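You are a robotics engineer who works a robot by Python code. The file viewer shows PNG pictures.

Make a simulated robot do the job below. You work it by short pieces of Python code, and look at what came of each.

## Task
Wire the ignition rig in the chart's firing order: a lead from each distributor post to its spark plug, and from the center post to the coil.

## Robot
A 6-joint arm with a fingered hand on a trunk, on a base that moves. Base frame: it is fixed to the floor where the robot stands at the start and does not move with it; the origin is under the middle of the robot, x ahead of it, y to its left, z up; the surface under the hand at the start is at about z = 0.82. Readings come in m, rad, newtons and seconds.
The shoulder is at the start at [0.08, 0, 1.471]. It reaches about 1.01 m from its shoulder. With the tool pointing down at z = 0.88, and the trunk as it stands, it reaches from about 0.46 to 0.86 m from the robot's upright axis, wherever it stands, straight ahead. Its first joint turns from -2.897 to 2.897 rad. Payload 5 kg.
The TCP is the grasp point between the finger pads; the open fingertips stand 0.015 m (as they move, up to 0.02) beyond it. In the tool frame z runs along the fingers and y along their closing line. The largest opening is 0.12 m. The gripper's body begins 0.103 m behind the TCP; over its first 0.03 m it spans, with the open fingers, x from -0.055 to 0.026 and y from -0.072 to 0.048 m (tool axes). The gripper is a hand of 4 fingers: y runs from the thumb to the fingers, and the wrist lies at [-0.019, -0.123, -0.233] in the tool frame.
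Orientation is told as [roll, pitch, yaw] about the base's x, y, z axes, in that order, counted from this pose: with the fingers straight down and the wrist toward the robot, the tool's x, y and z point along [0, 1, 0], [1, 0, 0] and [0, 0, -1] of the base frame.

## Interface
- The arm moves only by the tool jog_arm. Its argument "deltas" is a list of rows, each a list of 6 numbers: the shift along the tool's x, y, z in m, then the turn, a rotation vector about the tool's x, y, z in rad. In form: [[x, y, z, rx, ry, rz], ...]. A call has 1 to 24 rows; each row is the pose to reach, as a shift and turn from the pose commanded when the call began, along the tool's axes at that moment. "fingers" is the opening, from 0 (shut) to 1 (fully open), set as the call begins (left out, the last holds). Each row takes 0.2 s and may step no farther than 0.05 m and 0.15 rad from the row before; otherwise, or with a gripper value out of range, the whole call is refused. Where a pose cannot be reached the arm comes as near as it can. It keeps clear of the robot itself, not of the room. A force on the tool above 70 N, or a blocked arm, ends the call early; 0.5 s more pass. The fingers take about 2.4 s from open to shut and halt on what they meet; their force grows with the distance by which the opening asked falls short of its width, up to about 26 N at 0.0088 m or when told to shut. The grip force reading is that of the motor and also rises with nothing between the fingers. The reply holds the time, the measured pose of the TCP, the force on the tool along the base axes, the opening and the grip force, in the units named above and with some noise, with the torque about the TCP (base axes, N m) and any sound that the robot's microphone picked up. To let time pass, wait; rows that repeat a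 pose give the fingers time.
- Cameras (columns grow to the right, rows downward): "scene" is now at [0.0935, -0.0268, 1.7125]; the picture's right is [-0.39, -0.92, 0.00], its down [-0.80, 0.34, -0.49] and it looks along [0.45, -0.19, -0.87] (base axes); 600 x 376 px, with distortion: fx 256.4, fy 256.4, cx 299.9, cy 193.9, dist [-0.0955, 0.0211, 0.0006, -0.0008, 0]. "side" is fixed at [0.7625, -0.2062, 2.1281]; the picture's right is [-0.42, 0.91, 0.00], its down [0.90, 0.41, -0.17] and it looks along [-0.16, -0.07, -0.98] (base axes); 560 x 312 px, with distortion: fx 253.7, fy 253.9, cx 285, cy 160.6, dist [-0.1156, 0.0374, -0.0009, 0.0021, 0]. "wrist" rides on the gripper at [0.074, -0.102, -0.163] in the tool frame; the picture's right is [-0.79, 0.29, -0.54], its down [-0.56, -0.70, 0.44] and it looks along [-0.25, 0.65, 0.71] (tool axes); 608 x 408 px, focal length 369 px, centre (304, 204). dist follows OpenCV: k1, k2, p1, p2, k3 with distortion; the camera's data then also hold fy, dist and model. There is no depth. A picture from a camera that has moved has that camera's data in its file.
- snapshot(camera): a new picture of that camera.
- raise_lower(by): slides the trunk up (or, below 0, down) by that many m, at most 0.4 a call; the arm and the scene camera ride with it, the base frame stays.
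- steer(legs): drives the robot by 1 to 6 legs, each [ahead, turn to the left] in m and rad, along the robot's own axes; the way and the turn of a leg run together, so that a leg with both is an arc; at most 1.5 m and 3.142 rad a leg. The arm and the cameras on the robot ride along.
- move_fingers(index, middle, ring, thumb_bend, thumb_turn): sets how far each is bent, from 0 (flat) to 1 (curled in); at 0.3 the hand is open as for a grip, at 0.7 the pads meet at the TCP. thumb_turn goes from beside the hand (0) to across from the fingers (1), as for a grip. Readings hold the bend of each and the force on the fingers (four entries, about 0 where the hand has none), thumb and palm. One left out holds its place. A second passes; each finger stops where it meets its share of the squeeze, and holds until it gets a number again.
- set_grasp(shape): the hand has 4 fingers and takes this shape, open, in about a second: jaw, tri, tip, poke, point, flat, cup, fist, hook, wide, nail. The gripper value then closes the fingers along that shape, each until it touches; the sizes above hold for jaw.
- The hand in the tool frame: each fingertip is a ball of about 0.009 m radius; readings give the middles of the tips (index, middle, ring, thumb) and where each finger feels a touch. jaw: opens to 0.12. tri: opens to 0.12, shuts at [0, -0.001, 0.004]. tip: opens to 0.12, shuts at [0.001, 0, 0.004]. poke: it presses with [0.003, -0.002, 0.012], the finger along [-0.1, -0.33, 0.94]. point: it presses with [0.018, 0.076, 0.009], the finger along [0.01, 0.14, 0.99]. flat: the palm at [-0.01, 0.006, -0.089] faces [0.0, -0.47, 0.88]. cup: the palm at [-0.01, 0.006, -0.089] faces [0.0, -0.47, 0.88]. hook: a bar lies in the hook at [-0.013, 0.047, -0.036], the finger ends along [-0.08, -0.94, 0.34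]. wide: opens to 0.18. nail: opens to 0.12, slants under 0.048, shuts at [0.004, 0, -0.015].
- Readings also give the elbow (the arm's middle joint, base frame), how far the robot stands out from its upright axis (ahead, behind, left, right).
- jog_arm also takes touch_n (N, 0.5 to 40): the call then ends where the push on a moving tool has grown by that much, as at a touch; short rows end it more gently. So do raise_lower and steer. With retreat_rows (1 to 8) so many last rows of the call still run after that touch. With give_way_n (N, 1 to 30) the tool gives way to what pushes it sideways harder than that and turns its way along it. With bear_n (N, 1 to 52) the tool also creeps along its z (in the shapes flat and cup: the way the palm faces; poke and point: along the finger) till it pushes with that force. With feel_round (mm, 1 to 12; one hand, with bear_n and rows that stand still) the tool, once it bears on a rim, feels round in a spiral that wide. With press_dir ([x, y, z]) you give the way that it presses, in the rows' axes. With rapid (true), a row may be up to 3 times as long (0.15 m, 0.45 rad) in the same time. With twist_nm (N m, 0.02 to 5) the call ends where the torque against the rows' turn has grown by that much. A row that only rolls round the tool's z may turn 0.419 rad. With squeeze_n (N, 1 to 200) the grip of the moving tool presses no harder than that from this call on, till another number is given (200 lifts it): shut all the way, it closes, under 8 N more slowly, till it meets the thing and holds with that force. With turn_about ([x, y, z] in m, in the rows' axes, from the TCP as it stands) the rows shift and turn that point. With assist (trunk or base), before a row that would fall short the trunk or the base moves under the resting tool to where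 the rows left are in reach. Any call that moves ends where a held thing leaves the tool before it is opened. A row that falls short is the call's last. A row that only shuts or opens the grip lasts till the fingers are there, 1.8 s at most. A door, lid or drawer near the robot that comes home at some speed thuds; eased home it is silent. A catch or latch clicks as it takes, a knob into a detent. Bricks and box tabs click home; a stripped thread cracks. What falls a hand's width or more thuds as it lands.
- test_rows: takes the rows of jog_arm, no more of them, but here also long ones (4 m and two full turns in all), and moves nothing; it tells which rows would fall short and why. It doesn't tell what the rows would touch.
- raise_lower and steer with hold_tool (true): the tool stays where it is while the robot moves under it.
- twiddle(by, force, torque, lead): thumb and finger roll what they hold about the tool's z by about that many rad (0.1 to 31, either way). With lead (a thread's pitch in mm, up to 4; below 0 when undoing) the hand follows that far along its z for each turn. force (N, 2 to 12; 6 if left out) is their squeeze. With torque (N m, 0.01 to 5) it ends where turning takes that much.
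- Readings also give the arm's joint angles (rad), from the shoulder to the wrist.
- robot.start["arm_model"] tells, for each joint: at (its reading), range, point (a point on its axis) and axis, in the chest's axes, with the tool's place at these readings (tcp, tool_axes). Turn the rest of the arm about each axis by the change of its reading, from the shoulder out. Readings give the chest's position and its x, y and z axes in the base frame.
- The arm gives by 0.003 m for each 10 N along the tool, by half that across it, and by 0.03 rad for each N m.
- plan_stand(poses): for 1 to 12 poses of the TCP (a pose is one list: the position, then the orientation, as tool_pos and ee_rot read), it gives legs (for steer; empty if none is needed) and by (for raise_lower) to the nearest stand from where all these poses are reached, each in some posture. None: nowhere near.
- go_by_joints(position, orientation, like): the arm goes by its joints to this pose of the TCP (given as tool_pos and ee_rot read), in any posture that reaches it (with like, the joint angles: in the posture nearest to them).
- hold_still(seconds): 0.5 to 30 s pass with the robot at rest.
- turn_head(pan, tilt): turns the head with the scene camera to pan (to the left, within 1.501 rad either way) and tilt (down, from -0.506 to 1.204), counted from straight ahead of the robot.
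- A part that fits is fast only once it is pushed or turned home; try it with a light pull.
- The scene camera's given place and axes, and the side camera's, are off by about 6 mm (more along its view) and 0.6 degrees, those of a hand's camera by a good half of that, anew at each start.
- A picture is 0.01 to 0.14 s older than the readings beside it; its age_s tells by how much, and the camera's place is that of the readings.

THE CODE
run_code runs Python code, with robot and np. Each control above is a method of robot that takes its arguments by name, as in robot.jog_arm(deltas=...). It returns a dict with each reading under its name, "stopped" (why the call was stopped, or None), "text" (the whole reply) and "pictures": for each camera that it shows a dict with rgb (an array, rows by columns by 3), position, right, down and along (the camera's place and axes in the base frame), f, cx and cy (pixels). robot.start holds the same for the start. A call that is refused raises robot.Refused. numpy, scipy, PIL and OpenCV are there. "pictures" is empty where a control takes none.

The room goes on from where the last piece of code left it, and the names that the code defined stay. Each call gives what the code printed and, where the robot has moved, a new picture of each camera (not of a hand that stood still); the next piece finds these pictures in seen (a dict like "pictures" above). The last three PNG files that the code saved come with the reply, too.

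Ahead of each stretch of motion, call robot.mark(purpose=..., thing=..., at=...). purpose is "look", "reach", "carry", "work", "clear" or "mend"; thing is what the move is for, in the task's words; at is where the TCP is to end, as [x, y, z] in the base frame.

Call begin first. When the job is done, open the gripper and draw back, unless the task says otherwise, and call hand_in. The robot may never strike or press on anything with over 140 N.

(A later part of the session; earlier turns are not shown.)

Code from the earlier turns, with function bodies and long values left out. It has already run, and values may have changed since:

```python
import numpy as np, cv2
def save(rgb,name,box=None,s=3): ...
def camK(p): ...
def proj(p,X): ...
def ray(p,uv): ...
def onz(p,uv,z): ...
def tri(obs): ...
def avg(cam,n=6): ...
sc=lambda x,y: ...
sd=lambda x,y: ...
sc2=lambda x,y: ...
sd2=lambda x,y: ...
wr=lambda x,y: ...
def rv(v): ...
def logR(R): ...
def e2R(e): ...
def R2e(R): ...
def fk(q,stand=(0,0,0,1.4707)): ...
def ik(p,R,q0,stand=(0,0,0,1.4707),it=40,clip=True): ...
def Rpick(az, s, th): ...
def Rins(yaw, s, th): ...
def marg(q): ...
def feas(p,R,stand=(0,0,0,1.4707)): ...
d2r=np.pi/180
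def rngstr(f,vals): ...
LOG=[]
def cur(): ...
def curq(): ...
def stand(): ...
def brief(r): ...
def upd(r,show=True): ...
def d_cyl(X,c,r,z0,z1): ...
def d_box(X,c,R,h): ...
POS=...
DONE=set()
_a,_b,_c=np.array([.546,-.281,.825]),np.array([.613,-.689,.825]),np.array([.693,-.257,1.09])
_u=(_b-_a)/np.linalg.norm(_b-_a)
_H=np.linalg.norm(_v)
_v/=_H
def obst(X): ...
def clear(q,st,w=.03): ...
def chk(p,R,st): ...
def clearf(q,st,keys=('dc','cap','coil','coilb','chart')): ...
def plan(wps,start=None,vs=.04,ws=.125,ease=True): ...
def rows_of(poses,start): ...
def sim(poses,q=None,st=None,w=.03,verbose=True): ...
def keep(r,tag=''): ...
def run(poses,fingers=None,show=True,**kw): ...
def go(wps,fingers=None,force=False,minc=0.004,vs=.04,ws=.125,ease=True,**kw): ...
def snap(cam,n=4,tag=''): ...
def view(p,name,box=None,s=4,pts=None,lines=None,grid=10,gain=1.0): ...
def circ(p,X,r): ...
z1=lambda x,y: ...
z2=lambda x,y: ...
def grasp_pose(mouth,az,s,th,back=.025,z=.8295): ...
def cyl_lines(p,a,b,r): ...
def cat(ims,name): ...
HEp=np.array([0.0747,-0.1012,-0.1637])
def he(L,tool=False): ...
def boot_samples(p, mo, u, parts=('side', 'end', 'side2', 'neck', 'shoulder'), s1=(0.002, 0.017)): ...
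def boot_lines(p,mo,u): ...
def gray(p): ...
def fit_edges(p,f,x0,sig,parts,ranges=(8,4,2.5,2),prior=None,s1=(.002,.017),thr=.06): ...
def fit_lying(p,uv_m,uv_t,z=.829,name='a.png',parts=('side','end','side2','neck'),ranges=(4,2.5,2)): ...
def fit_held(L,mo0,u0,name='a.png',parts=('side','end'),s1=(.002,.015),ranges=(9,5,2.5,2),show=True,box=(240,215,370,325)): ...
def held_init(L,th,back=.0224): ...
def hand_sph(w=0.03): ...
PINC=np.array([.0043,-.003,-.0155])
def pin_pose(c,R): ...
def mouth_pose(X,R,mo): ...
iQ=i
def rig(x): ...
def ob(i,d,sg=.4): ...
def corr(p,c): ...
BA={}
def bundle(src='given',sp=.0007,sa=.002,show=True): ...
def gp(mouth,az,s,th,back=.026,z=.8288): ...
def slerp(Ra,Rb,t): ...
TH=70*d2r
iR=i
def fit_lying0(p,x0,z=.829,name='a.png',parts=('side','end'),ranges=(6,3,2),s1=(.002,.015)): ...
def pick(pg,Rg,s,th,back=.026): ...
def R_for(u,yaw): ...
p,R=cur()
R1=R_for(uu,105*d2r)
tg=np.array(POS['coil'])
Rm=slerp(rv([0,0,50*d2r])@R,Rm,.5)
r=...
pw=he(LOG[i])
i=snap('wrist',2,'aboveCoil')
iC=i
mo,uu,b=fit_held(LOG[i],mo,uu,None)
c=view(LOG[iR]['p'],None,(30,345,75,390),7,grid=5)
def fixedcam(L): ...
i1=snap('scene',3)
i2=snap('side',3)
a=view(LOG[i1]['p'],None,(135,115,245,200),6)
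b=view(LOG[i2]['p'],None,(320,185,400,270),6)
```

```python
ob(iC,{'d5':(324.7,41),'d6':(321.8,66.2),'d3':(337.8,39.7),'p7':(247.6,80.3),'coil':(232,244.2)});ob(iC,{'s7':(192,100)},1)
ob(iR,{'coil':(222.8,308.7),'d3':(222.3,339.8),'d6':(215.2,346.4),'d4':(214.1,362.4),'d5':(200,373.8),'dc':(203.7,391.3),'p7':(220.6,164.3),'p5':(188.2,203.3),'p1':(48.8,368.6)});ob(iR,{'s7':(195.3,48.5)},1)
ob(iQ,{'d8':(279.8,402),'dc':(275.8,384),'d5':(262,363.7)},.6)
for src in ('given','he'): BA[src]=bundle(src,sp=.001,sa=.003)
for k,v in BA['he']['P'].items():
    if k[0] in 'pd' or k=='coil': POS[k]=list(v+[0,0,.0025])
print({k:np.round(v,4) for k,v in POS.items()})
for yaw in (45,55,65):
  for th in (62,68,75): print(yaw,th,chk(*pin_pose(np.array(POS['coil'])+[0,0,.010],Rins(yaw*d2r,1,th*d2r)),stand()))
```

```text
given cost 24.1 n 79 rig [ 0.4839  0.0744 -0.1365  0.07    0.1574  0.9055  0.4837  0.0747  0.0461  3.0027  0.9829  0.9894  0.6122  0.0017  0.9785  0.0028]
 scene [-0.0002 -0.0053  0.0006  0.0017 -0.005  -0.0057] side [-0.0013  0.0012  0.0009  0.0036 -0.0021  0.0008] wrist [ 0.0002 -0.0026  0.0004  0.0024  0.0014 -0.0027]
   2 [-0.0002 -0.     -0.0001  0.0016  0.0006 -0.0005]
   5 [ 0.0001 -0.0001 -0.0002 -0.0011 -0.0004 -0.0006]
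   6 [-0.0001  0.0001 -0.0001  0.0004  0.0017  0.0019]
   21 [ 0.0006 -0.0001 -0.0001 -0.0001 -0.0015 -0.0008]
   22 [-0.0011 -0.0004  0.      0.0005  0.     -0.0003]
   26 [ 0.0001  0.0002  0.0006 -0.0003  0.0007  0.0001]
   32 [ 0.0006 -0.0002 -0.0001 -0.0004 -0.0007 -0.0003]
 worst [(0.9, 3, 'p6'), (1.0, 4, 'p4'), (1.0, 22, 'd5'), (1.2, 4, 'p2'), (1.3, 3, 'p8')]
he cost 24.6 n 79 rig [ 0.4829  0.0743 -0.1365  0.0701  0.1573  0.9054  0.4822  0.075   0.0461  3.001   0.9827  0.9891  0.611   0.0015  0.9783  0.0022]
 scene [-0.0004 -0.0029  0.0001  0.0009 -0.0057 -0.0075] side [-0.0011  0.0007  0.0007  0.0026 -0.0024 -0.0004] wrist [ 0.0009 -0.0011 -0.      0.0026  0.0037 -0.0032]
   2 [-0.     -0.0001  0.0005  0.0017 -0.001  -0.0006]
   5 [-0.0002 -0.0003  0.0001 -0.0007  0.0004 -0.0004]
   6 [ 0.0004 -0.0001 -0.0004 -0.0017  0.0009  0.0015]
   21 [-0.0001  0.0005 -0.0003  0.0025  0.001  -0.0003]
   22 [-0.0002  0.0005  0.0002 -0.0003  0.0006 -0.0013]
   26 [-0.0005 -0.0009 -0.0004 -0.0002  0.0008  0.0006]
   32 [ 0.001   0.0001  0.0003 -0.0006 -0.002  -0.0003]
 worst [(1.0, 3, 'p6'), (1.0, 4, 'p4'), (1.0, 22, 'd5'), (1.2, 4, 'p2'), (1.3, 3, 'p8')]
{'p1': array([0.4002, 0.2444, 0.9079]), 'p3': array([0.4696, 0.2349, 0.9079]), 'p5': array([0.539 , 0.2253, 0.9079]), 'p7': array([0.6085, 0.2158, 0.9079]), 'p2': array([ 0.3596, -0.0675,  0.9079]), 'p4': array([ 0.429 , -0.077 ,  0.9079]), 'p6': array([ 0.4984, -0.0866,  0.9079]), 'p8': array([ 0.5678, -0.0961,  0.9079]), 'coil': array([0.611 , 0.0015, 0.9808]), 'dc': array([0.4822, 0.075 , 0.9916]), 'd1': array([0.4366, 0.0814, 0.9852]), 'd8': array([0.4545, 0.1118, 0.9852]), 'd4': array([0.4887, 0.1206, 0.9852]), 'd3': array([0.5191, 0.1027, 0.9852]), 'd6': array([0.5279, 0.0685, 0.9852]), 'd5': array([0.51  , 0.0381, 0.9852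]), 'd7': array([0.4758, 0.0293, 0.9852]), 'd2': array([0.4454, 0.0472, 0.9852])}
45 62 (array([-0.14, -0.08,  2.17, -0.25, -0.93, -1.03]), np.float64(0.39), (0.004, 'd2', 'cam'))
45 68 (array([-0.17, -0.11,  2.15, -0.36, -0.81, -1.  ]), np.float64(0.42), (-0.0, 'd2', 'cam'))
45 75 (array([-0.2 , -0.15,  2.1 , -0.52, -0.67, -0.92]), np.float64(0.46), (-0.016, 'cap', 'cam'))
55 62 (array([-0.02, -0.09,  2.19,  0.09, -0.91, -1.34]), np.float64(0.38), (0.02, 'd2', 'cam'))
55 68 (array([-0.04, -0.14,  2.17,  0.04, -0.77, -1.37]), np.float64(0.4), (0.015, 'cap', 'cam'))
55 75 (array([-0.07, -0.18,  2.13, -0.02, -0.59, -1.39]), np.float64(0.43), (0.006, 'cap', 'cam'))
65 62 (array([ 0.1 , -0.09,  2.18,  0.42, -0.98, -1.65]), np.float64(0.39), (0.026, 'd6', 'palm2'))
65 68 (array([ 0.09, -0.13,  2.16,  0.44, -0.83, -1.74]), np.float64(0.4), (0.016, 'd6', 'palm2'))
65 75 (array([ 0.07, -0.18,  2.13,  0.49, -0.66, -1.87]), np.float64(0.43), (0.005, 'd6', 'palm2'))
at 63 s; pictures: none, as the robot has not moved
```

```python
def R_ins(u,yaw,th):
    # boot axis u (tool frame) kept in the vertical plane, tool slant th
    t=np.arctan2(u[0],u[2]);return R_for(rv([0,th-t,0])@np.array(u),yaw)
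p,R=cur();tg=np.array(POS['coil'])
R1=R_ins(uu,58*d2r,66*d2r)
r=go([mouth_pose(tg+[.01,0,.075],R_ins(uu,80*d2r,64*d2r),mo),mouth_pose(tg+[.035,-.025,.085],R_ins(uu,45*d2r,62*d2r),mo),mouth_pose(tg+[.02,-.012,.04],R_ins(uu,50*d2r,64*d2r),mo),mouth_pose(tg+[0,0,.012],R1,mo)],vs=.025,ws=.1,fingers=0,squeeze_n=26)
print(r['fingertips'],r['finger forces'])
i=snap('wrist',1,'aboveCoil');mo,uu,b=fit_held(LOG[i],mo,uu);iC=i
pw=he(LOG[i]);view(pw,'b.png',None,2.3,grid=20,gain=1.2,pts={k:proj(pw,v)[0] for k,v in BA['he']['P'].items()})
```

```text
rows 16 bad [] margin 0.27 jump 0.14 clear (0.042, 'd2', 'cam', 15) qend [-0.03 -0.06  2.25  0.07 -1.02 -1.47]
t 69.2 stop None p [0.6265, -0.0049, 1.0201] e [-1.153, 0.116, 1.009] F [0.4, 0.3, 0.9] w 0.0092 g 11.6 q [-0.035, -0.052, 0.0, 2.25, 0.061, -1.03, -1.461] h 1.3862
   | touch: [[0.0042, 0.0065, -0.0142], -, -, [0.0038, -0.0106, -0.0163]]
   | joints allow a turn about the tool's z of: [0.524, -1.571]
[[0.0059, 0.012, -0.0135], [-0.0105, -0.0027, -0.0689], [-0.0324, -0.0038, -0.0779], [0.0027, -0.0175, -0.0169]] [11.8, 0.0, 0.0, 0.0, 11.6, 0.1]
held mouth [ 0.0301 -0.0045 -0.0173] u [ 0.9779 -0.0767 -0.1943] th 101.2 uy -4.4 back 0.0258 off [0.0006 0.0003 0.0029] (25, 25, 0.17)
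at 69 s; pictures: scene, wrist, side, a.png, b.png
```

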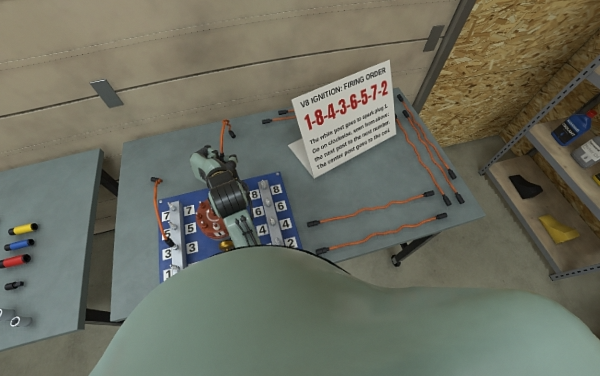

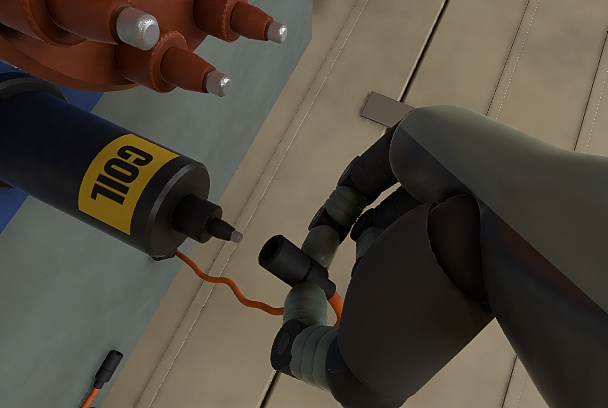

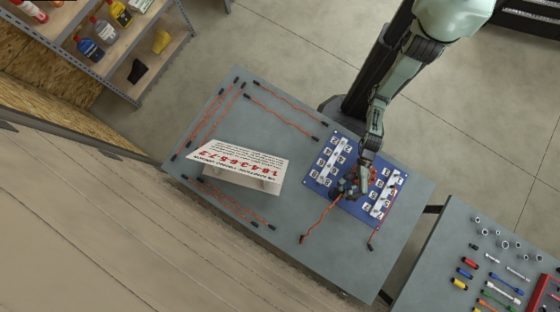

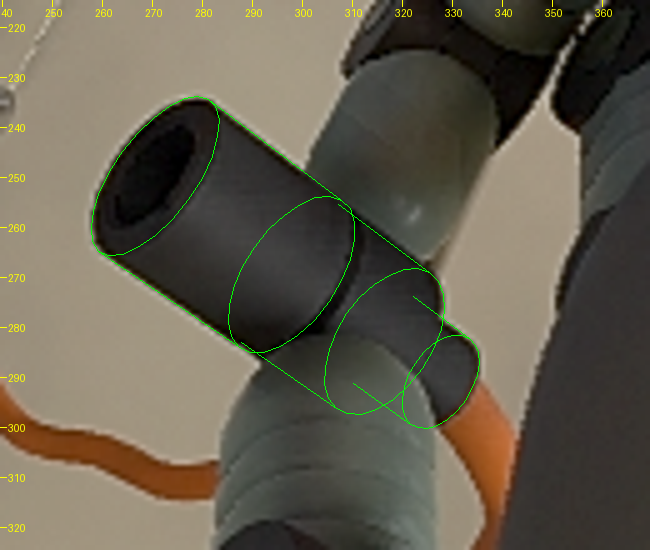

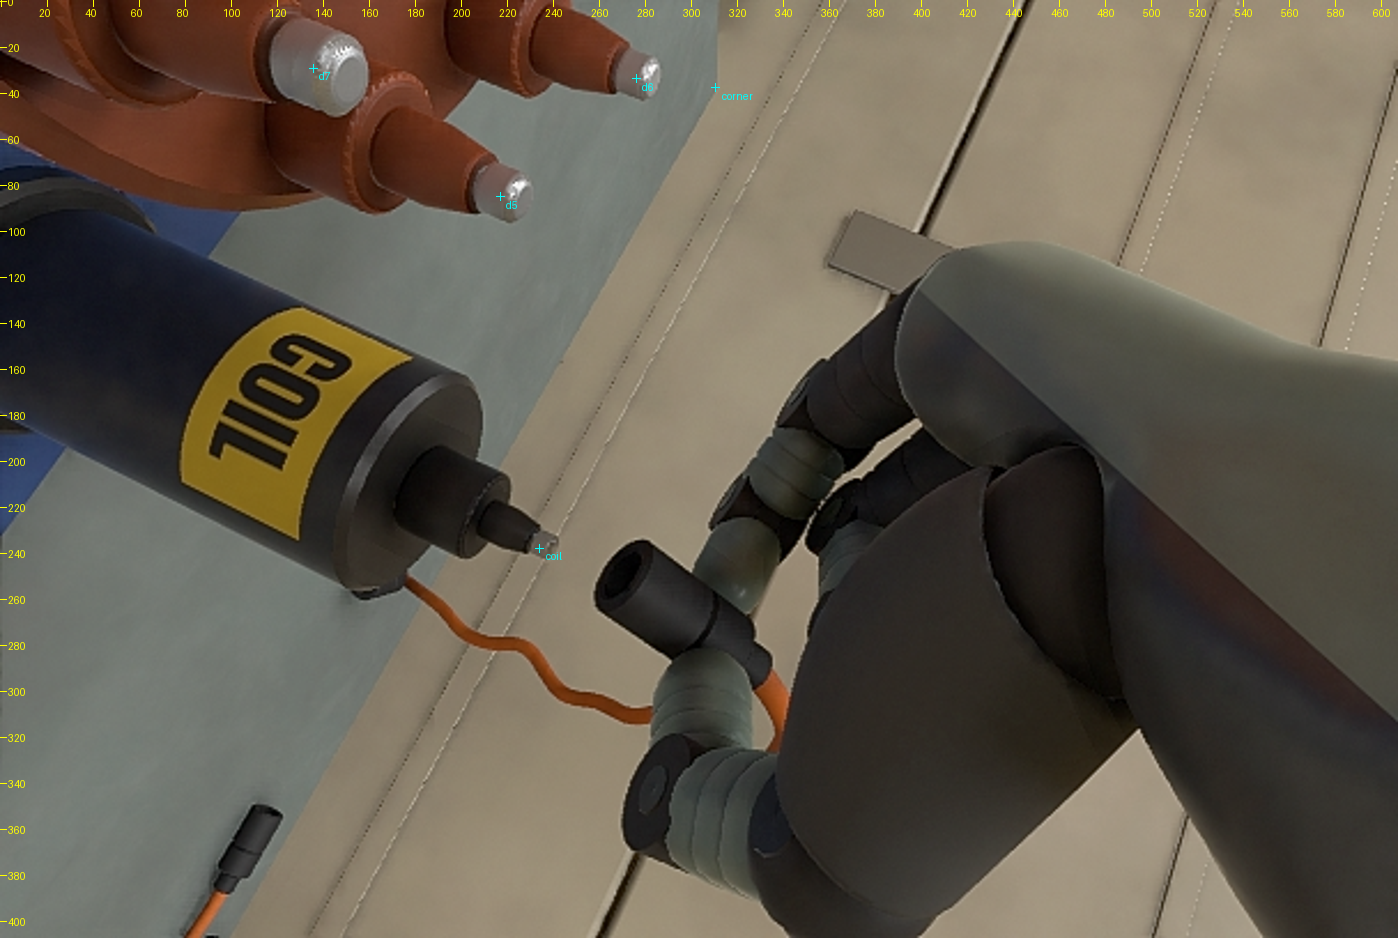

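```python
def target(L,key,uv):
    pw=he(L);X=BA['he']['P'][key];C,v=ray(pw,uv);Y=C+v*((X-C)@v)
    print('target shift',(Y-X));return Y+[0,0,.0025]
def debias(mo,k=.002):
    v=mo-HEp;return mo-k*v/np.linalg.norm(v)
def engage(top,mo,R1,depth=.006,clear_=.005):
    p,R=cur();m0=p+R@mo
    wp=[mouth_pose(top+[0,0,max(clear_,min(m0[2]-top[2],.008))],R1,mo)]
    poses=plan(wp,vs=.006,ws=.06,ease=False)
    z0=max(clear_,min(m0[2]-top[2],.008));n=int(np.ceil((z0+depth)/.0045))
    poses+=[mouth_pose(top+[0,0,z],R1,mo) for z in np.linspace(z0,-depth,n+1)[1:]]
    sim(poses);return run(poses,touch_n=4)
top=target(LOG[iC],'coil',(235.5,236));mb=debias(mo)
R1=R_ins(uu,66*d2r,76*d2r)
print(chk(*mouth_pose(top-[0,0,.006],R1,mb),stand()))
robot.mark(purpose='work',thing='lead (boot onto the coil)',at=(top+[0,0,.009]-R1@PINC).tolist())
r=engage(top,mb,R1)
i=snap('wrist',1,'engage');m3,u3,b=fit_held(LOG[i],mo,uu,box=(225,205,355,315))
```

```text
target shift [0.0001 0.0011 0.0002]
(array([ 0.11, -0.16,  2.11,  0.63, -0.63, -1.95]), np.float64(0.46), (0.015, 'd6', 'palm2'))
rows 9 bad [] margin 0.33 jump 0.14 clear (0.015, 'd6', 'palm2', 8) qend [ 0.11 -0.16  2.11  0.63 -0.63 -1.95]
t 71.8 stop None p [0.6377, -0.0061, 1.0005] e [-1.328, -0.082, 1.153] F [0.7, -0.5, 1.0] w 0.0092 g 11.7 q [0.11, -0.159, 0.0, 2.1, 0.646, -0.623, -1.962] h 1.3862
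   | touch: [[0.0054, 0.0059, -0.0155], -, -, [0.0043, -0.0113, -0.016]]
   | joints allow a turn about the tool's z of: [0.524, -2.094]
held mouth [ 0.0299 -0.0032 -0.0166] u [ 0.9889 -0.0235 -0.147 ] th 98.5 uy -1.3 back 0.0255 off [0.0004 0.0001 0.0024] (22, 25, 0.14)
at 72 s; pictures: scene, wrist, side, a.png
```

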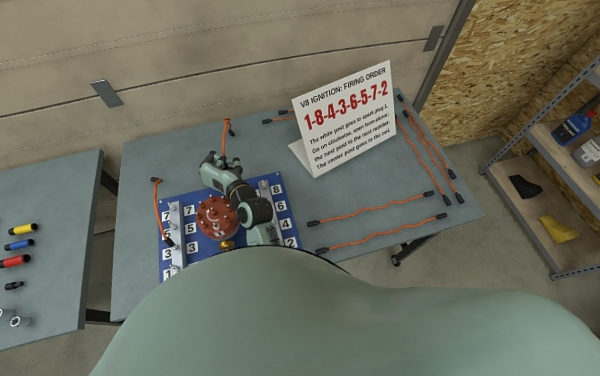

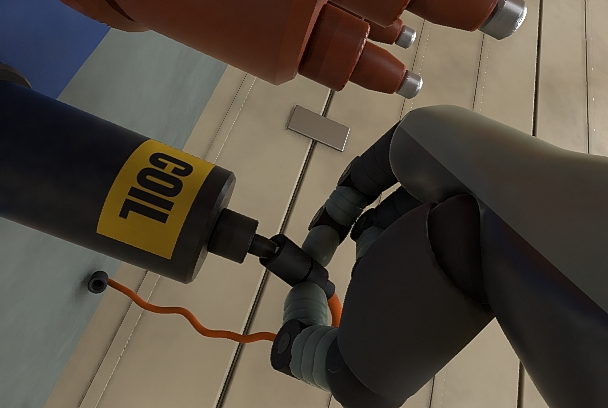

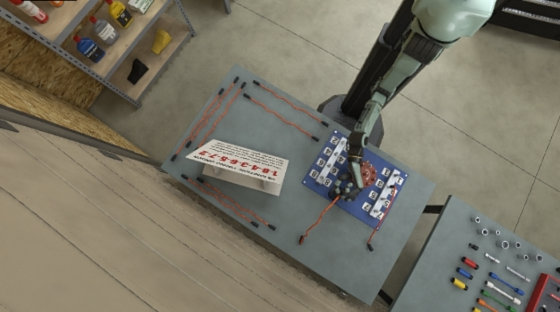

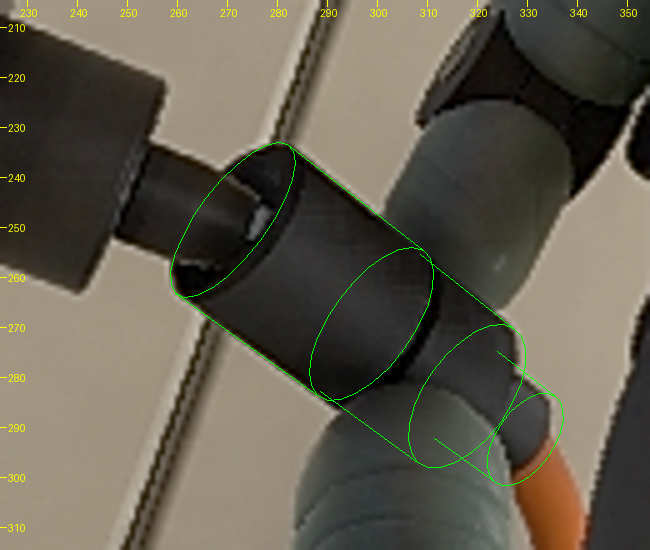

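```python
def seat(top,mb,u,back,R2,extra=.004,touch=18):
    p,R=cur();cp=mb-back*u;c0=p+R@cp
    c1=np.r_[top[:2],top[2]-.0105+back];poses=[]
    if np.linalg.norm((c1-c0)[:2])>.003:
        poses=plan([mouth_pose(c0+(c1-c0)*[.6,.6,.3],slerp(R,R2,.5),cp),mouth_pose(c1,R2,cp)],vs=.0032,ws=.04,ease=False)
    else: poses=[mouth_pose((c0+c1)/2,slerp(R,R2,.5),cp),mouth_pose(c1,R2,cp)]
    poses+=[mouth_pose(c1-[0,0,z],R2,cp) for z in np.linspace(0,.0065+extra,5)[1:]]
    sim(poses);return run(poses,touch_n=touch)
R2=R_ins(u3,66*d2r,69*d2r)
r=seat(top,mb,uu,.0257,R2)
i=snap('wrist',1,'seat');m3,u3,b=fit_held(LOG[i],*held_init(LOG[i],70*d2r,.025),box=(225,205,355,315))
p,R=cur();print('mouth',p+R@debias(m3),'top',top)
```

```text
rows 9 bad [] margin 0.39 jump 0.05 clear (0.011, 'd6', 'palm2', 8) qend [ 0.1  -0.15  2.15  0.5  -0.79 -1.8 ]
t 74.4 stop None p [0.6259, -0.0015, 0.9902] e [-1.212, -0.025, 1.153] F [3.2, -0.3, 11.8] w 0.0074 g 25.8 q [0.094, -0.143, 0.0, 2.154, 0.497, -0.792, -1.792] h 1.386
   | touch: [[0.0035, 0.0065, -0.0142], -, -, [0.003, -0.0102, -0.0153]]
   | joints allow a turn about the tool's z of: [0.698, -2.094]
held mouth [ 0.0248 -0.0031 -0.0028] u [ 0.9256 -0.0669  0.3726] th 68.1 uy -3.8 back 0.0251 off [-0.0015  0.0005  0.0037] (24, 25, 0.14)
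mouth [0.6125 0.0005 0.968 ] top [0.6111 0.0026 0.981 ]
at 75 s; pictures: scene, wrist, side, a.png
```

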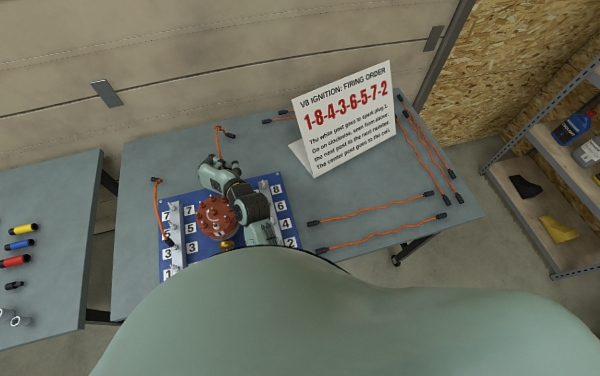

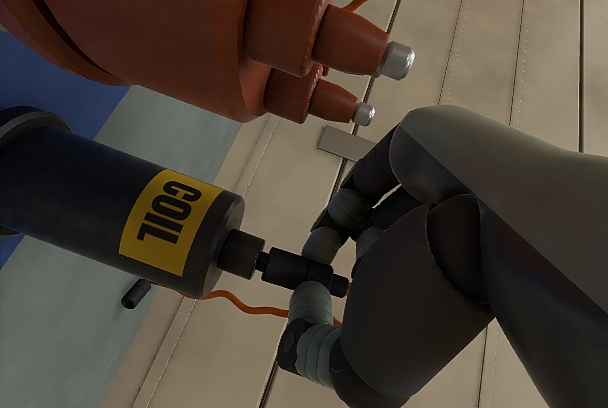

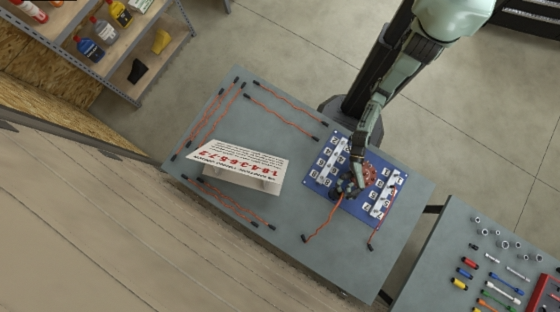

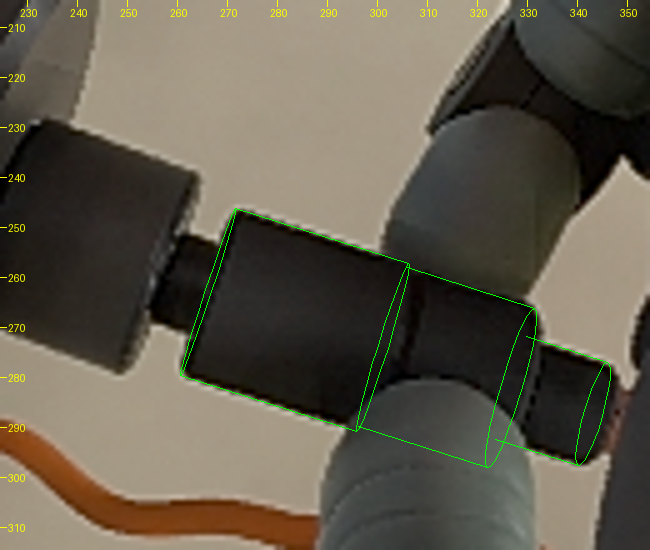

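```python
p,R=cur()
r=run([(p+[.0006,0,z],R) for z in(-.002,-.004,-.006)],touch_n=14)
i=snap('wrist',1,'seat');m3,u3,b=fit_held(LOG[i],m3,u3,box=(225,205,355,315))
p,R=cur();print('mouth',p+R@debias(m3),'top',top)
```

```text
t 75.4 stop None p [0.6264, 0.0001, 0.9863] e [-1.214, -0.023, 1.153] F [1.9, -2.5, 13.8] w 0.008 g 25.9 q [0.094, -0.145, 0.0, 2.145, 0.503, -0.782, -1.803] h 1.386
   | touch: [[0.0045, 0.0064, -0.0146], -, -, [0.003, -0.0095, -0.0152]]
   | joints allow a turn about the tool's z of: [0.698, -2.094]
   | heard: snap
held mouth [ 0.0238 -0.0017 -0.0012] u [0.8659 0.0209 0.4999] th 60.0 uy 1.2 back 0.0253 off [-0.0011  0.0003  0.0019] (25, 25, 0.06)
mouth [0.6153 0.0026 0.9645] top [0.6111 0.0026 0.981 ]
at 75 s; pictures: scene, wrist, side, a.png
```

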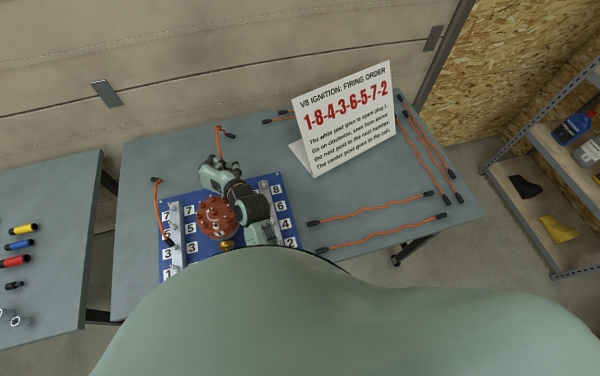

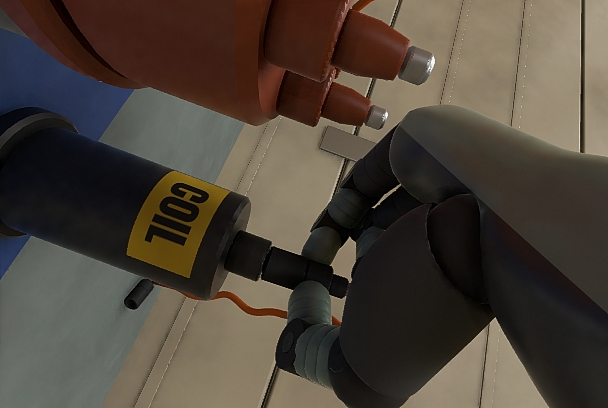

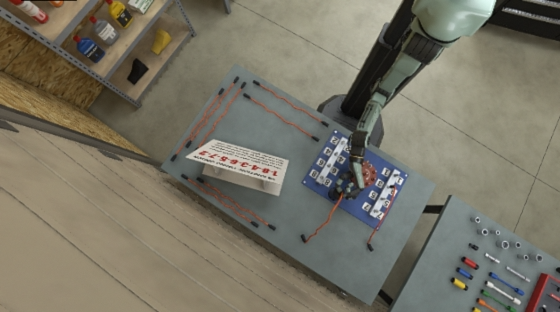

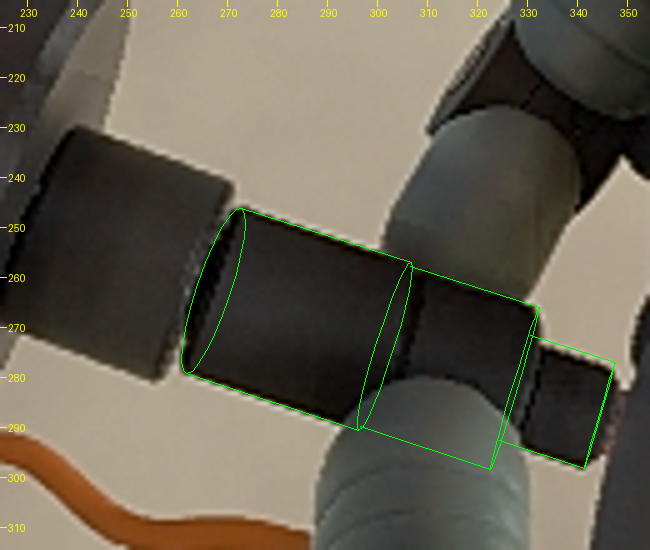

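```python
DONE.add('coil')
def release(back=.035,up=.04,fingers=.22,extra=None,thing='lead'):
    p,R=cur();b=-R[:,2]*[1,1,0];b/=np.linalg.norm(b)
    robot.mark(purpose='clear',thing=thing,at=(p+back*b+[0,0,up]).tolist())
    poses=[(p+[0,0,.0015],R),(p+[0,0,.003],R),(p+.005*b+[0,0,.006],R)]
    poses+=plan([(p+back*b+[0,0,up],R)]+(extra or []),start=poses[-1],vs=.025 if not extra else .04,ease=bool(extra));sim(poses)
    return run(poses,fingers=fingers)
r=release(thing='lead on the coil')
r=upd(robot.raise_lower(by=.06))
i1=snap('scene',3);i2=snap('side',3);i3=snap('wrist',1)
print([(i,L['tag']) for i,L in enumerate(LOG) if L['cam']=='wrist'])
iL=[i for i,L in enumerate(LOG) if L['tag']=='picked'][-1]
xa=fit_lying(he(LOG[iL]),(128,380),(190,420),name='b.png',parts=('side','end'),ranges=(8,4,2))
pw=he(LOG[iR]);u=np.array([np.cos(xa[2]),np.sin(xa[2]),0]);m=np.r_[xa[:2],.829]
a=view(pw,None,(190,0,300,120),5,lines=boot_lines(pw,m,u));p2=fixedcam(LOG[i2]);b=view(p2,None,(340,180,410,260),7.5,lines=boot_lines(p2,m,u));cat([a,b],'a.png')
```

```text
rows 5 bad [] margin 0.26 jump 0.07 clear (0.012, 'd6', 'palm2', 0) qend [ 0.05 -0.19  2.31  0.4  -0.87 -1.68]
t 76.9 stop None p [0.5923, 0.0171, 1.0187] e [-1.206, -0.021, 1.154] F [0.7, -1.3, 0.5] w 0.0279 g 0.0 q [0.051, -0.201, 0.0, 2.304, 0.407, -0.864, -1.688] h 1.386
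   | joints allow a turn about the tool's z of: [0.524, -1.92]
t 78.2 stop None p [0.5921, 0.0144, 1.0794] e [-1.206, -0.021, 1.154] F [-0.2, -0.8, -0.7] w 0.0276 g 0.1 q [0.052, -0.201, 0.0, 2.302, 0.407, -0.864, -1.689] h 1.4447
[(2, 'start'), (5, ''), (6, 'Agrasp'), (7, 'Agrasp2'), (8, 'Aclosed'), (9, 'Alift'), (10, 'Alift'), (13, 'nail'), (14, 'nail'), (15, 'nail'), (16, 'lift'), (17, 'lift'), (18, 'lift'), (21, 'toP3a'), (22, 'aboveP3'), (23, 'engage'), (24, 'pivot'), (25, 'press'), (26, 'afterP3'), (27, 'aboveB'), (28, 'picked'), (29, 'picked'), (30, 'lift'), (31, 'aboveCoil'), (32, 'aboveCoil'), (35, 'aboveCoil'), (36, 'engage'), (37, 'seat'), (38, 'seat'), (41, '')]
mouth [0.7932 0.2874] az 54.9 (19, 25, 0.2)
at 78 s; pictures: scene, wrist, side, b.png, a.png
```

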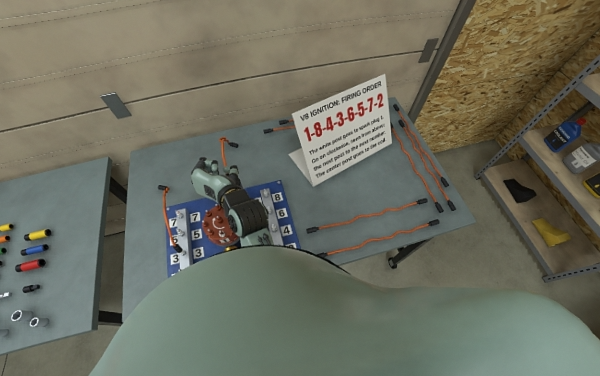

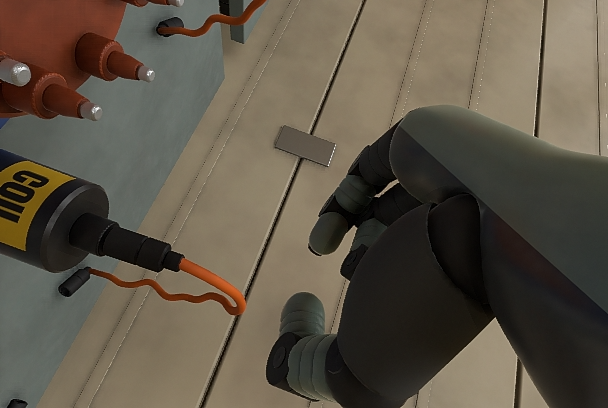

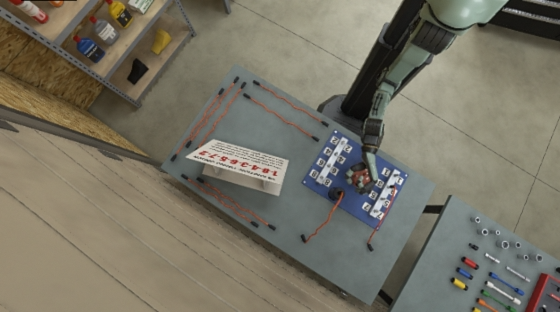

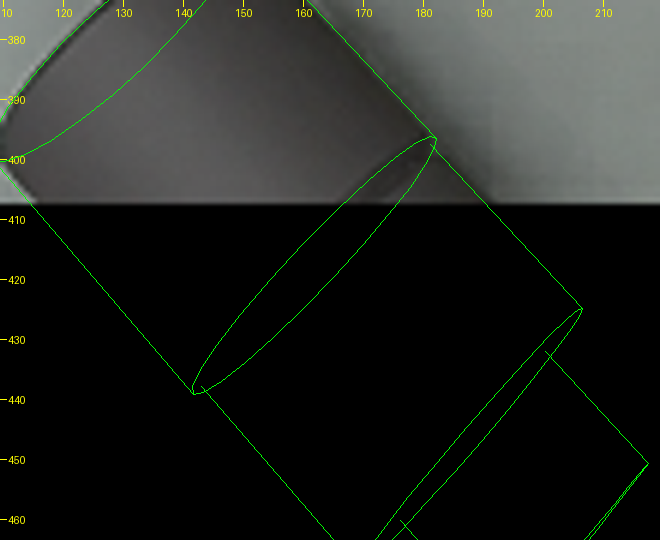

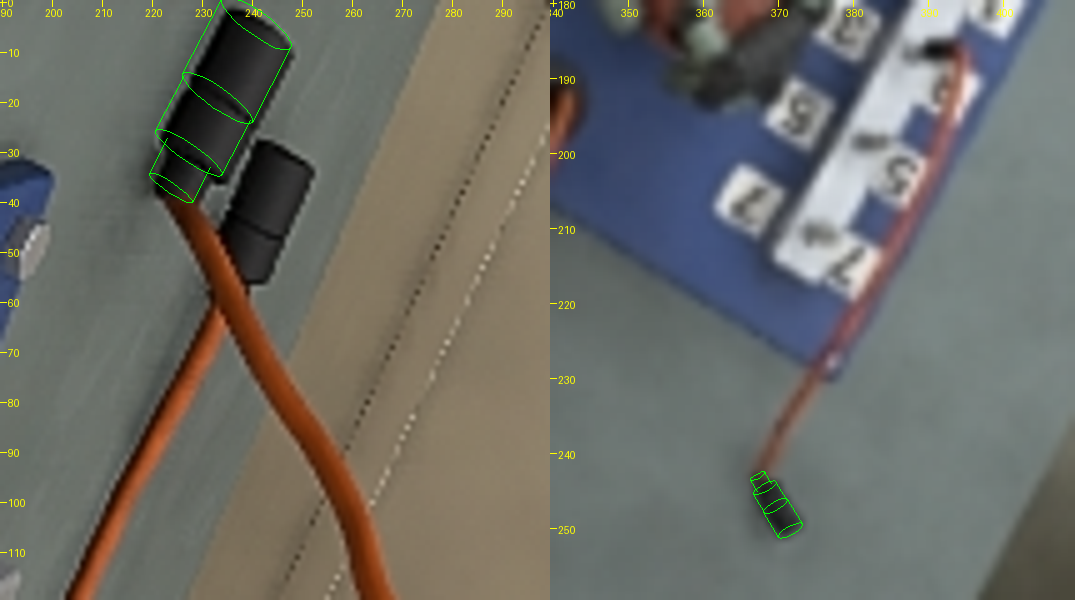

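```python
def hand_sph(w=0.03):
    return np.array([[0.006,w/2+.028,-.03,.0105],[.008,.055,-.055,.012],[.01,.03,-.1,.016],[.003,-w/2-.036,-.028,.012],[0,-.052,-.058,.016],[0,-.045,-.1,.022],
    [-.013,.003,-.042,.011],[-.036,.01,-.052,.012],[-.033,-.006,-.07,.01],[-.035,.02,-.11,.028],[.003,.02,-.11,.024],[-.03,-.04,-.125,.032],[-.002,-.04,-.125,.029],
    [-.019,-.05,-.14,.04],[-.019,-.081,-.177,.044],[-.019,-.123,-.233,.062],[.078,-.11,-.173,.024],[.04,-.095,-.175,.016],
    [.005,w/2+.017,-.023,.009],[.003,-w/2-.023,-.022,.0105],[.007,w/2+.038,-.042,.0105],[.002,-w/2-.042,-.042,.014]])
HN=['iDIP','iPIP','iMCP','tIP','tMCP','tbase','midK','ringK','ringT','palm1','palm2','palm3','palm4','wr1','wr2','wrist','cam','brk','iDist','tDist','iMid','tProx']+['fore']*5+['upper']*3
SKIP=set()
def obst(X):
    Rr=rv([0,0,-7.8*d2r]);o={}
    o['table']=d_box(X,[.605,-.205,.80],Rr,[.355,.64,.02])
    o['board']=d_box(X,[.488,.072,.823],Rr,[.17,.23,.005])
    o['railL']=d_box(X,[.504,.23,.845],Rr,[.135,.016,.02]);o['railR']=d_box(X,[.464,-.082,.845],Rr,[.135,.016,.02])
    for k,p in POS.items():
        if k in SKIP: continue
        o[k]=d_cyl(X,p,.009,.82,p[2]+.02) if k in DONE else np.minimum(d_cyl(X,p,.0035,.82,p[2]),d_cyl(X,p,.009,.82,p[2]-.017))
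    o['cap']=d_cyl(X,POS['dc'],.069,.82,.957);o['coilb']=d_cyl(X,POS['coil'],.026,.82,.95)
    o['chart']=d_box(X,(_a+_b)/2+_v*_H/2,np.c_[_u,_v,np.cross(_u,_v)],[.212,_H/2,.004])
    o['chartback']=d_box(X,[.69,-.47,.87],rv([0,0,9*d2r]),[.07,.2,.05])
    o['door']=-(X-np.array([1.07,.38,0]))@Rr[:,0]
    return o
def chkins(key,s,yaw,th,back=.027,w=.012,st=None):
    st=st or stand();SKIP.add(key)
    g=pin_pose(np.array(POS[key])+[0,0,back-.017],Rins(yaw*d2r,s,th*d2r));q=feas(*g,st)
    out=None if q is None else (q.round(2),round(float(marg(q)),2),clear(q,st,w));SKIP.discard(key);return out
for yaw in (80,95,110,120):
    for th in (58,66): print(yaw,th,chkins('d3',1,yaw,th))
TH=67*d2r;pg,Rg=gp(xa,xa[2],1,TH,.027);print(chk(pg,Rg,stand()))
```

```text
80 58 (array([-0.06, -0.29,  2.23,  0.56, -0.94, -1.79]), 0.33, (0.009, 'dc', 'tProx'))
80 66 (array([-0.07, -0.35,  2.2 ,  0.64, -0.75, -1.96]), 0.36, (0.005, 'dc', 'tProx'))
95 58 (array([ 0.11, -0.22,  2.17,  0.88, -1.22, -2.12]), 0.39, (0.007, 'd6', 'tDist'))
95 66 (array([ 0.13, -0.27,  2.14,  0.99, -1.09, -2.32]), 0.42, (0.007, 'd6', 'tDist'))
110 58 (array([ 0.21, -0.1 ,  2.07,  1.06, -1.5 , -2.31]), 0.5, (0.005, 'd6', 'tDist'))
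110 66 (array([ 0.24, -0.15,  2.04,  1.16, -1.41, -2.48]), 0.52, (0.005, 'd6', 'tDist'))
120 58 (array([ 0.24, -0.02,  1.98,  1.14, -1.67, -2.4 ]), 0.34, (0.005, 'd6', 'tDist'))
120 66 (array([ 0.28, -0.06,  1.95,  1.23, -1.6 , -2.55]), 0.41, (0.004, 'd4', 'iDIP'))
(array([-0.43,  0.63,  0.7 , -0.56, -0.75,  1.48]), np.float64(0.66), (0.004, 'table', 'tDist'))
at 78 s; pictures: none, as the robot has not moved
```

```python
p,R=cur()
robot.mark(purpose='reach',thing='free boot of the lead on spark plug 3',at=pg.tolist())
r=go([((.66,.16,1.10),slerp(R,Rg,.45)),(pg+[-.01,-.01,.15],slerp(R,Rg,.93)),(pg+[0,0,.045],Rg)],fingers=.27)
i=snap('wrist',1,'aboveAt');pw=he(LOG[i]);xa=fit_lying0(pw,xa)
```

```text
rows 21 bad [] margin 0.26 jump 0.27 clear (0.049, 'table', 'tDist', 20) qend [-0.43  0.58  0.93 -0.48 -0.9   1.36]
t 82.8 stop None p [0.7795, 0.267, 0.8563] e [0.4, 0.002, -0.612] F [0.5, 0.0, 0.4] w 0.0317 g 0.1 q [-0.433, 0.579, 0.0, 0.923, -0.48, -0.904, 1.365] h 1.4447
   | joints allow a turn about the tool's z of: [0.524, -1.745]
mouth [0.7916 0.2881] az 54.4 (25, 25, 0.2)
at 83 s; pictures: scene, wrist, side, a.png
```

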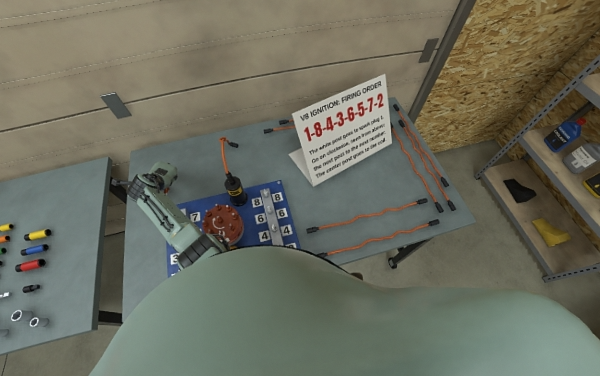

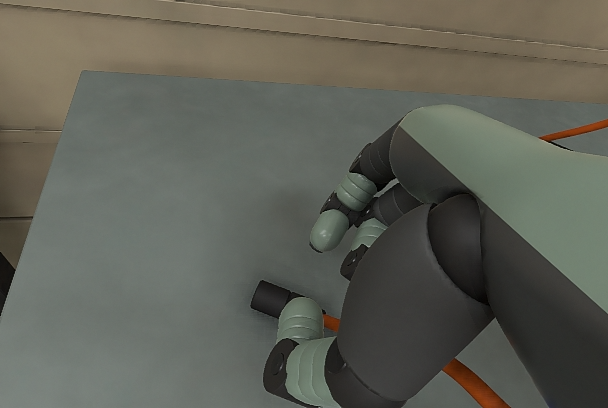

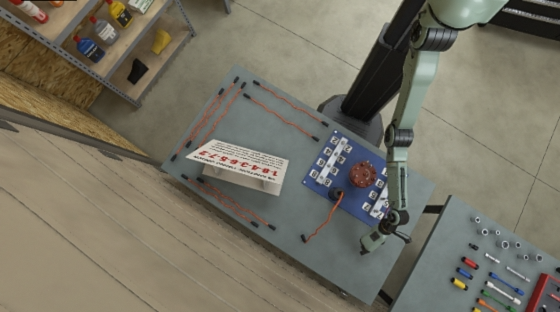

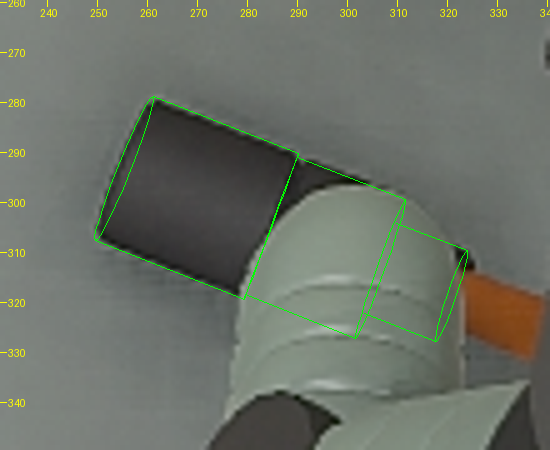

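```python
def pick(pg,Rg,s,th,back=.027,name='a.png'):
    p,R=cur()
    if p[2]-pg[2]>.014: go([(pg+[0,0,.007],Rg)],vs=.02,force=True,show=False)
    r=go([(pg+[0,0,-.005],Rg)],vs=.004,ease=False,touch_n=3,force=True,show=False)
    p,R=cur();print(bool(r['stopped']),'tips',(p+np.array(r['fingertips'])@R.T)[[0,3]].ravel())
    r=upd(robot.jog_arm(deltas=[[0]*6],fingers=0,squeeze_n=9,bear_n=3,press_dir=(R.T@[0,0,-1]).tolist()))
    p,R=cur();print('tips',(p+np.array(r['fingertips'])@R.T)[[0,3]].ravel())
    i=snap('wrist',1,'picked')
    kw={} if s>0 else dict(parts=('side2','neck'))
    return fit_held(LOG[i],*held_init(LOG[i],s*th,back),name,**kw)[:2]
pg,Rg=gp(xa,xa[2],1,TH,.027)
mo,uu=pick(pg,Rg,1,TH)
```

```text
rows 4 bad [] margin 0.71 jump 0.06 clear (0.011, 'table', 'tDist', 3) qend [-0.44  0.62  0.75 -0.55 -0.79  1.47]
rows 4 bad [] margin 0.64 jump 0.02 clear (-0.001, 'table', 'tDist', 3) qend [-0.44  0.64  0.67 -0.58 -0.74  1.52]
True tips [0.7996 0.2512 0.8303 0.7566 0.279  0.831 ]
t 87.4 stop None p [0.7793, 0.2679, 0.8139] e [0.4, 0.002, -0.619] F [-1.2, 0.3, 4.0] w 0.0113 g 9.2 q [-0.438, 0.632, 0.0, 0.698, -0.567, -0.761, 1.496] h 1.4453
   | touch: [[0.0041, 0.0058, -0.0148], -, -, [0.0009, -0.0117, -0.0141]]
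   | joints allow a turn about the tool's z of: [0.349, -0.524]
tips [0.7885 0.2593 0.8301 0.7627 0.2748 0.8309]
held mouth [ 0.0273 -0.0053 -0.0131] u [ 0.9888 -0.1321  0.0696] th 86.0 uy -7.6 back 0.0237 off [-0.0001  0.0004  0.0017] (25, 25, 0.11)
at 87 s; pictures: scene, wrist, side, a.png
```

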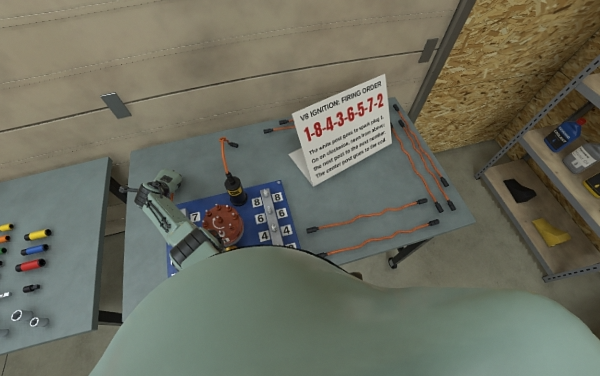

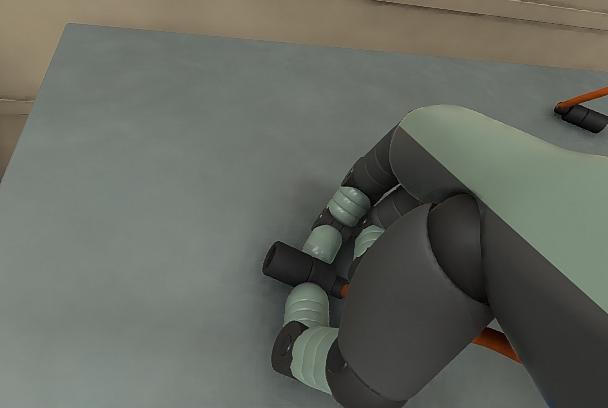

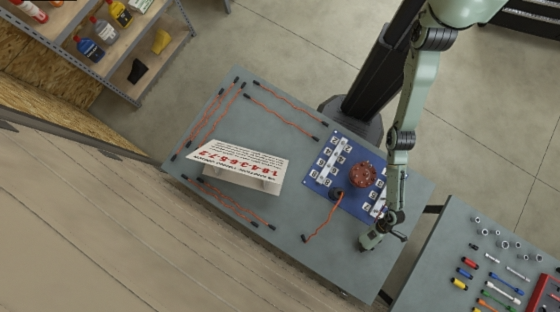

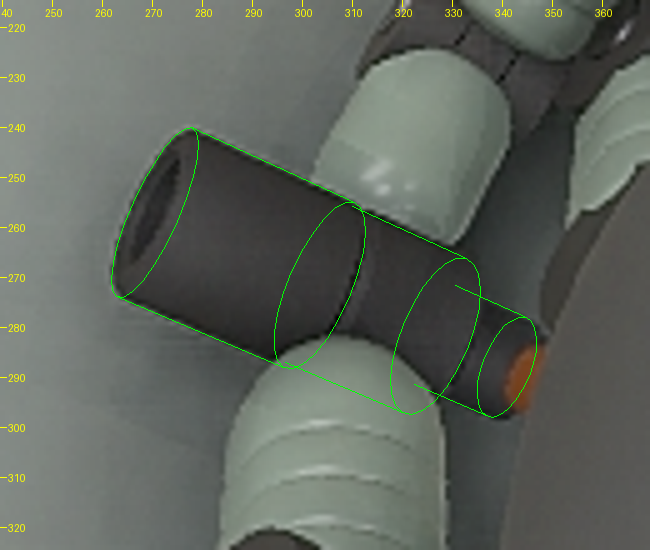

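```python
def W(c,yaw,th,s=1): return pin_pose(c,Rins(yaw*d2r,s,th*d2r))
p,R=cur()
robot.mark(purpose='carry',thing='lead from spark plug 3 to its distributor post',at=(np.array(POS['d3'])+[0,0,.008]).tolist())
wps=[(p+[0,0,.02],R),W((.79,.255,.92),-30,-20),W((.76,.19,1.07),10,-5),W((.63,.11,1.19),60,25),W((.52,.05,1.18),100,45),W((.505,.075,1.09),103,55)]
r=go(wps,fingers=0,squeeze_n=20,minc=-.002)
print(r['fingertips'],r['finger forces'])
i=snap('wrist',1,'carry');mo,uu,b=fit_held(LOG[i],mo,uu)
pw=he(LOG[i]);view(pw,'b.png',None,2,grid=20,gain=1.2,pts={k:proj(pw,v)[0] for k,v in BA['he']['P'].items()})
def look(name='c.png',sb=(120,110,330,270),db=(290,120,430,260)):
    i1=snap('scene',2);i2=snap('side',2)
    a=view(LOG[i1]['p'],None,sb,700/(sb[3]-sb[1]),grid=20);b=view(LOG[i2]['p'],None,db,700/(db[3]-db[1]),grid=20);cat([a,b],name);return i1,i2
look()
```

```text
rows 27 bad [] margin 0.04 jump 0.2 clear (0.028, 'table', 'tDist', 0) qend [ 0.27 -0.04  2.34  1.   -1.66 -1.96]
t 90.7 stop None p [0.6921, 0.1372, 1.1491] e [-0.239, -0.065, 0.703] F [-0.4, 0.3, -2.2] w 0.0085 g 20.0 q [-0.155, 0.574, 0.0, 1.918, 0.182, -1.761, -0.518] h 1.4452
   | touch: [[0.0082, 0.0055, -0.0143], -, -, [0.0041, -0.0105, -0.0173]]
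   | joints allow a turn about the tool's z of: [1.92, -0.698]
t 93.8 stop None p [0.5165, 0.0799, 1.0822] e [-0.96, -0.003, 1.795] F [-0.6, -0.4, 1.0] w 0.0083 g 20.0 q [0.272, -0.051, 0.0, 2.339, 1.005, -1.655, -1.965] h 1.445
   | touch: [[0.0076, 0.0073, -0.0153], -, -, [0.0039, -0.0091, -0.0166]]
   | joints allow a turn about the tool's z of: [0.698, -0.524]
[[0.0105, 0.0121, -0.0145], [-0.0104, -0.0029, -0.0692], [-0.0336, -0.0052, -0.0769], [0.002, -0.0164, -0.0164]] [18.1, 0.0, 0.0, 0.0, 18.4, 0.0]
held mouth [ 0.0273 -0.0086 -0.0138] u [ 0.9463 -0.3231  0.0098] th 89.4 uy -18.9 back 0.022 off [0.0002 0.0007 0.0015] (24, 25, 0.18)
at 96 s; pictures: scene, wrist, side, a.png, b.png, c.png
```

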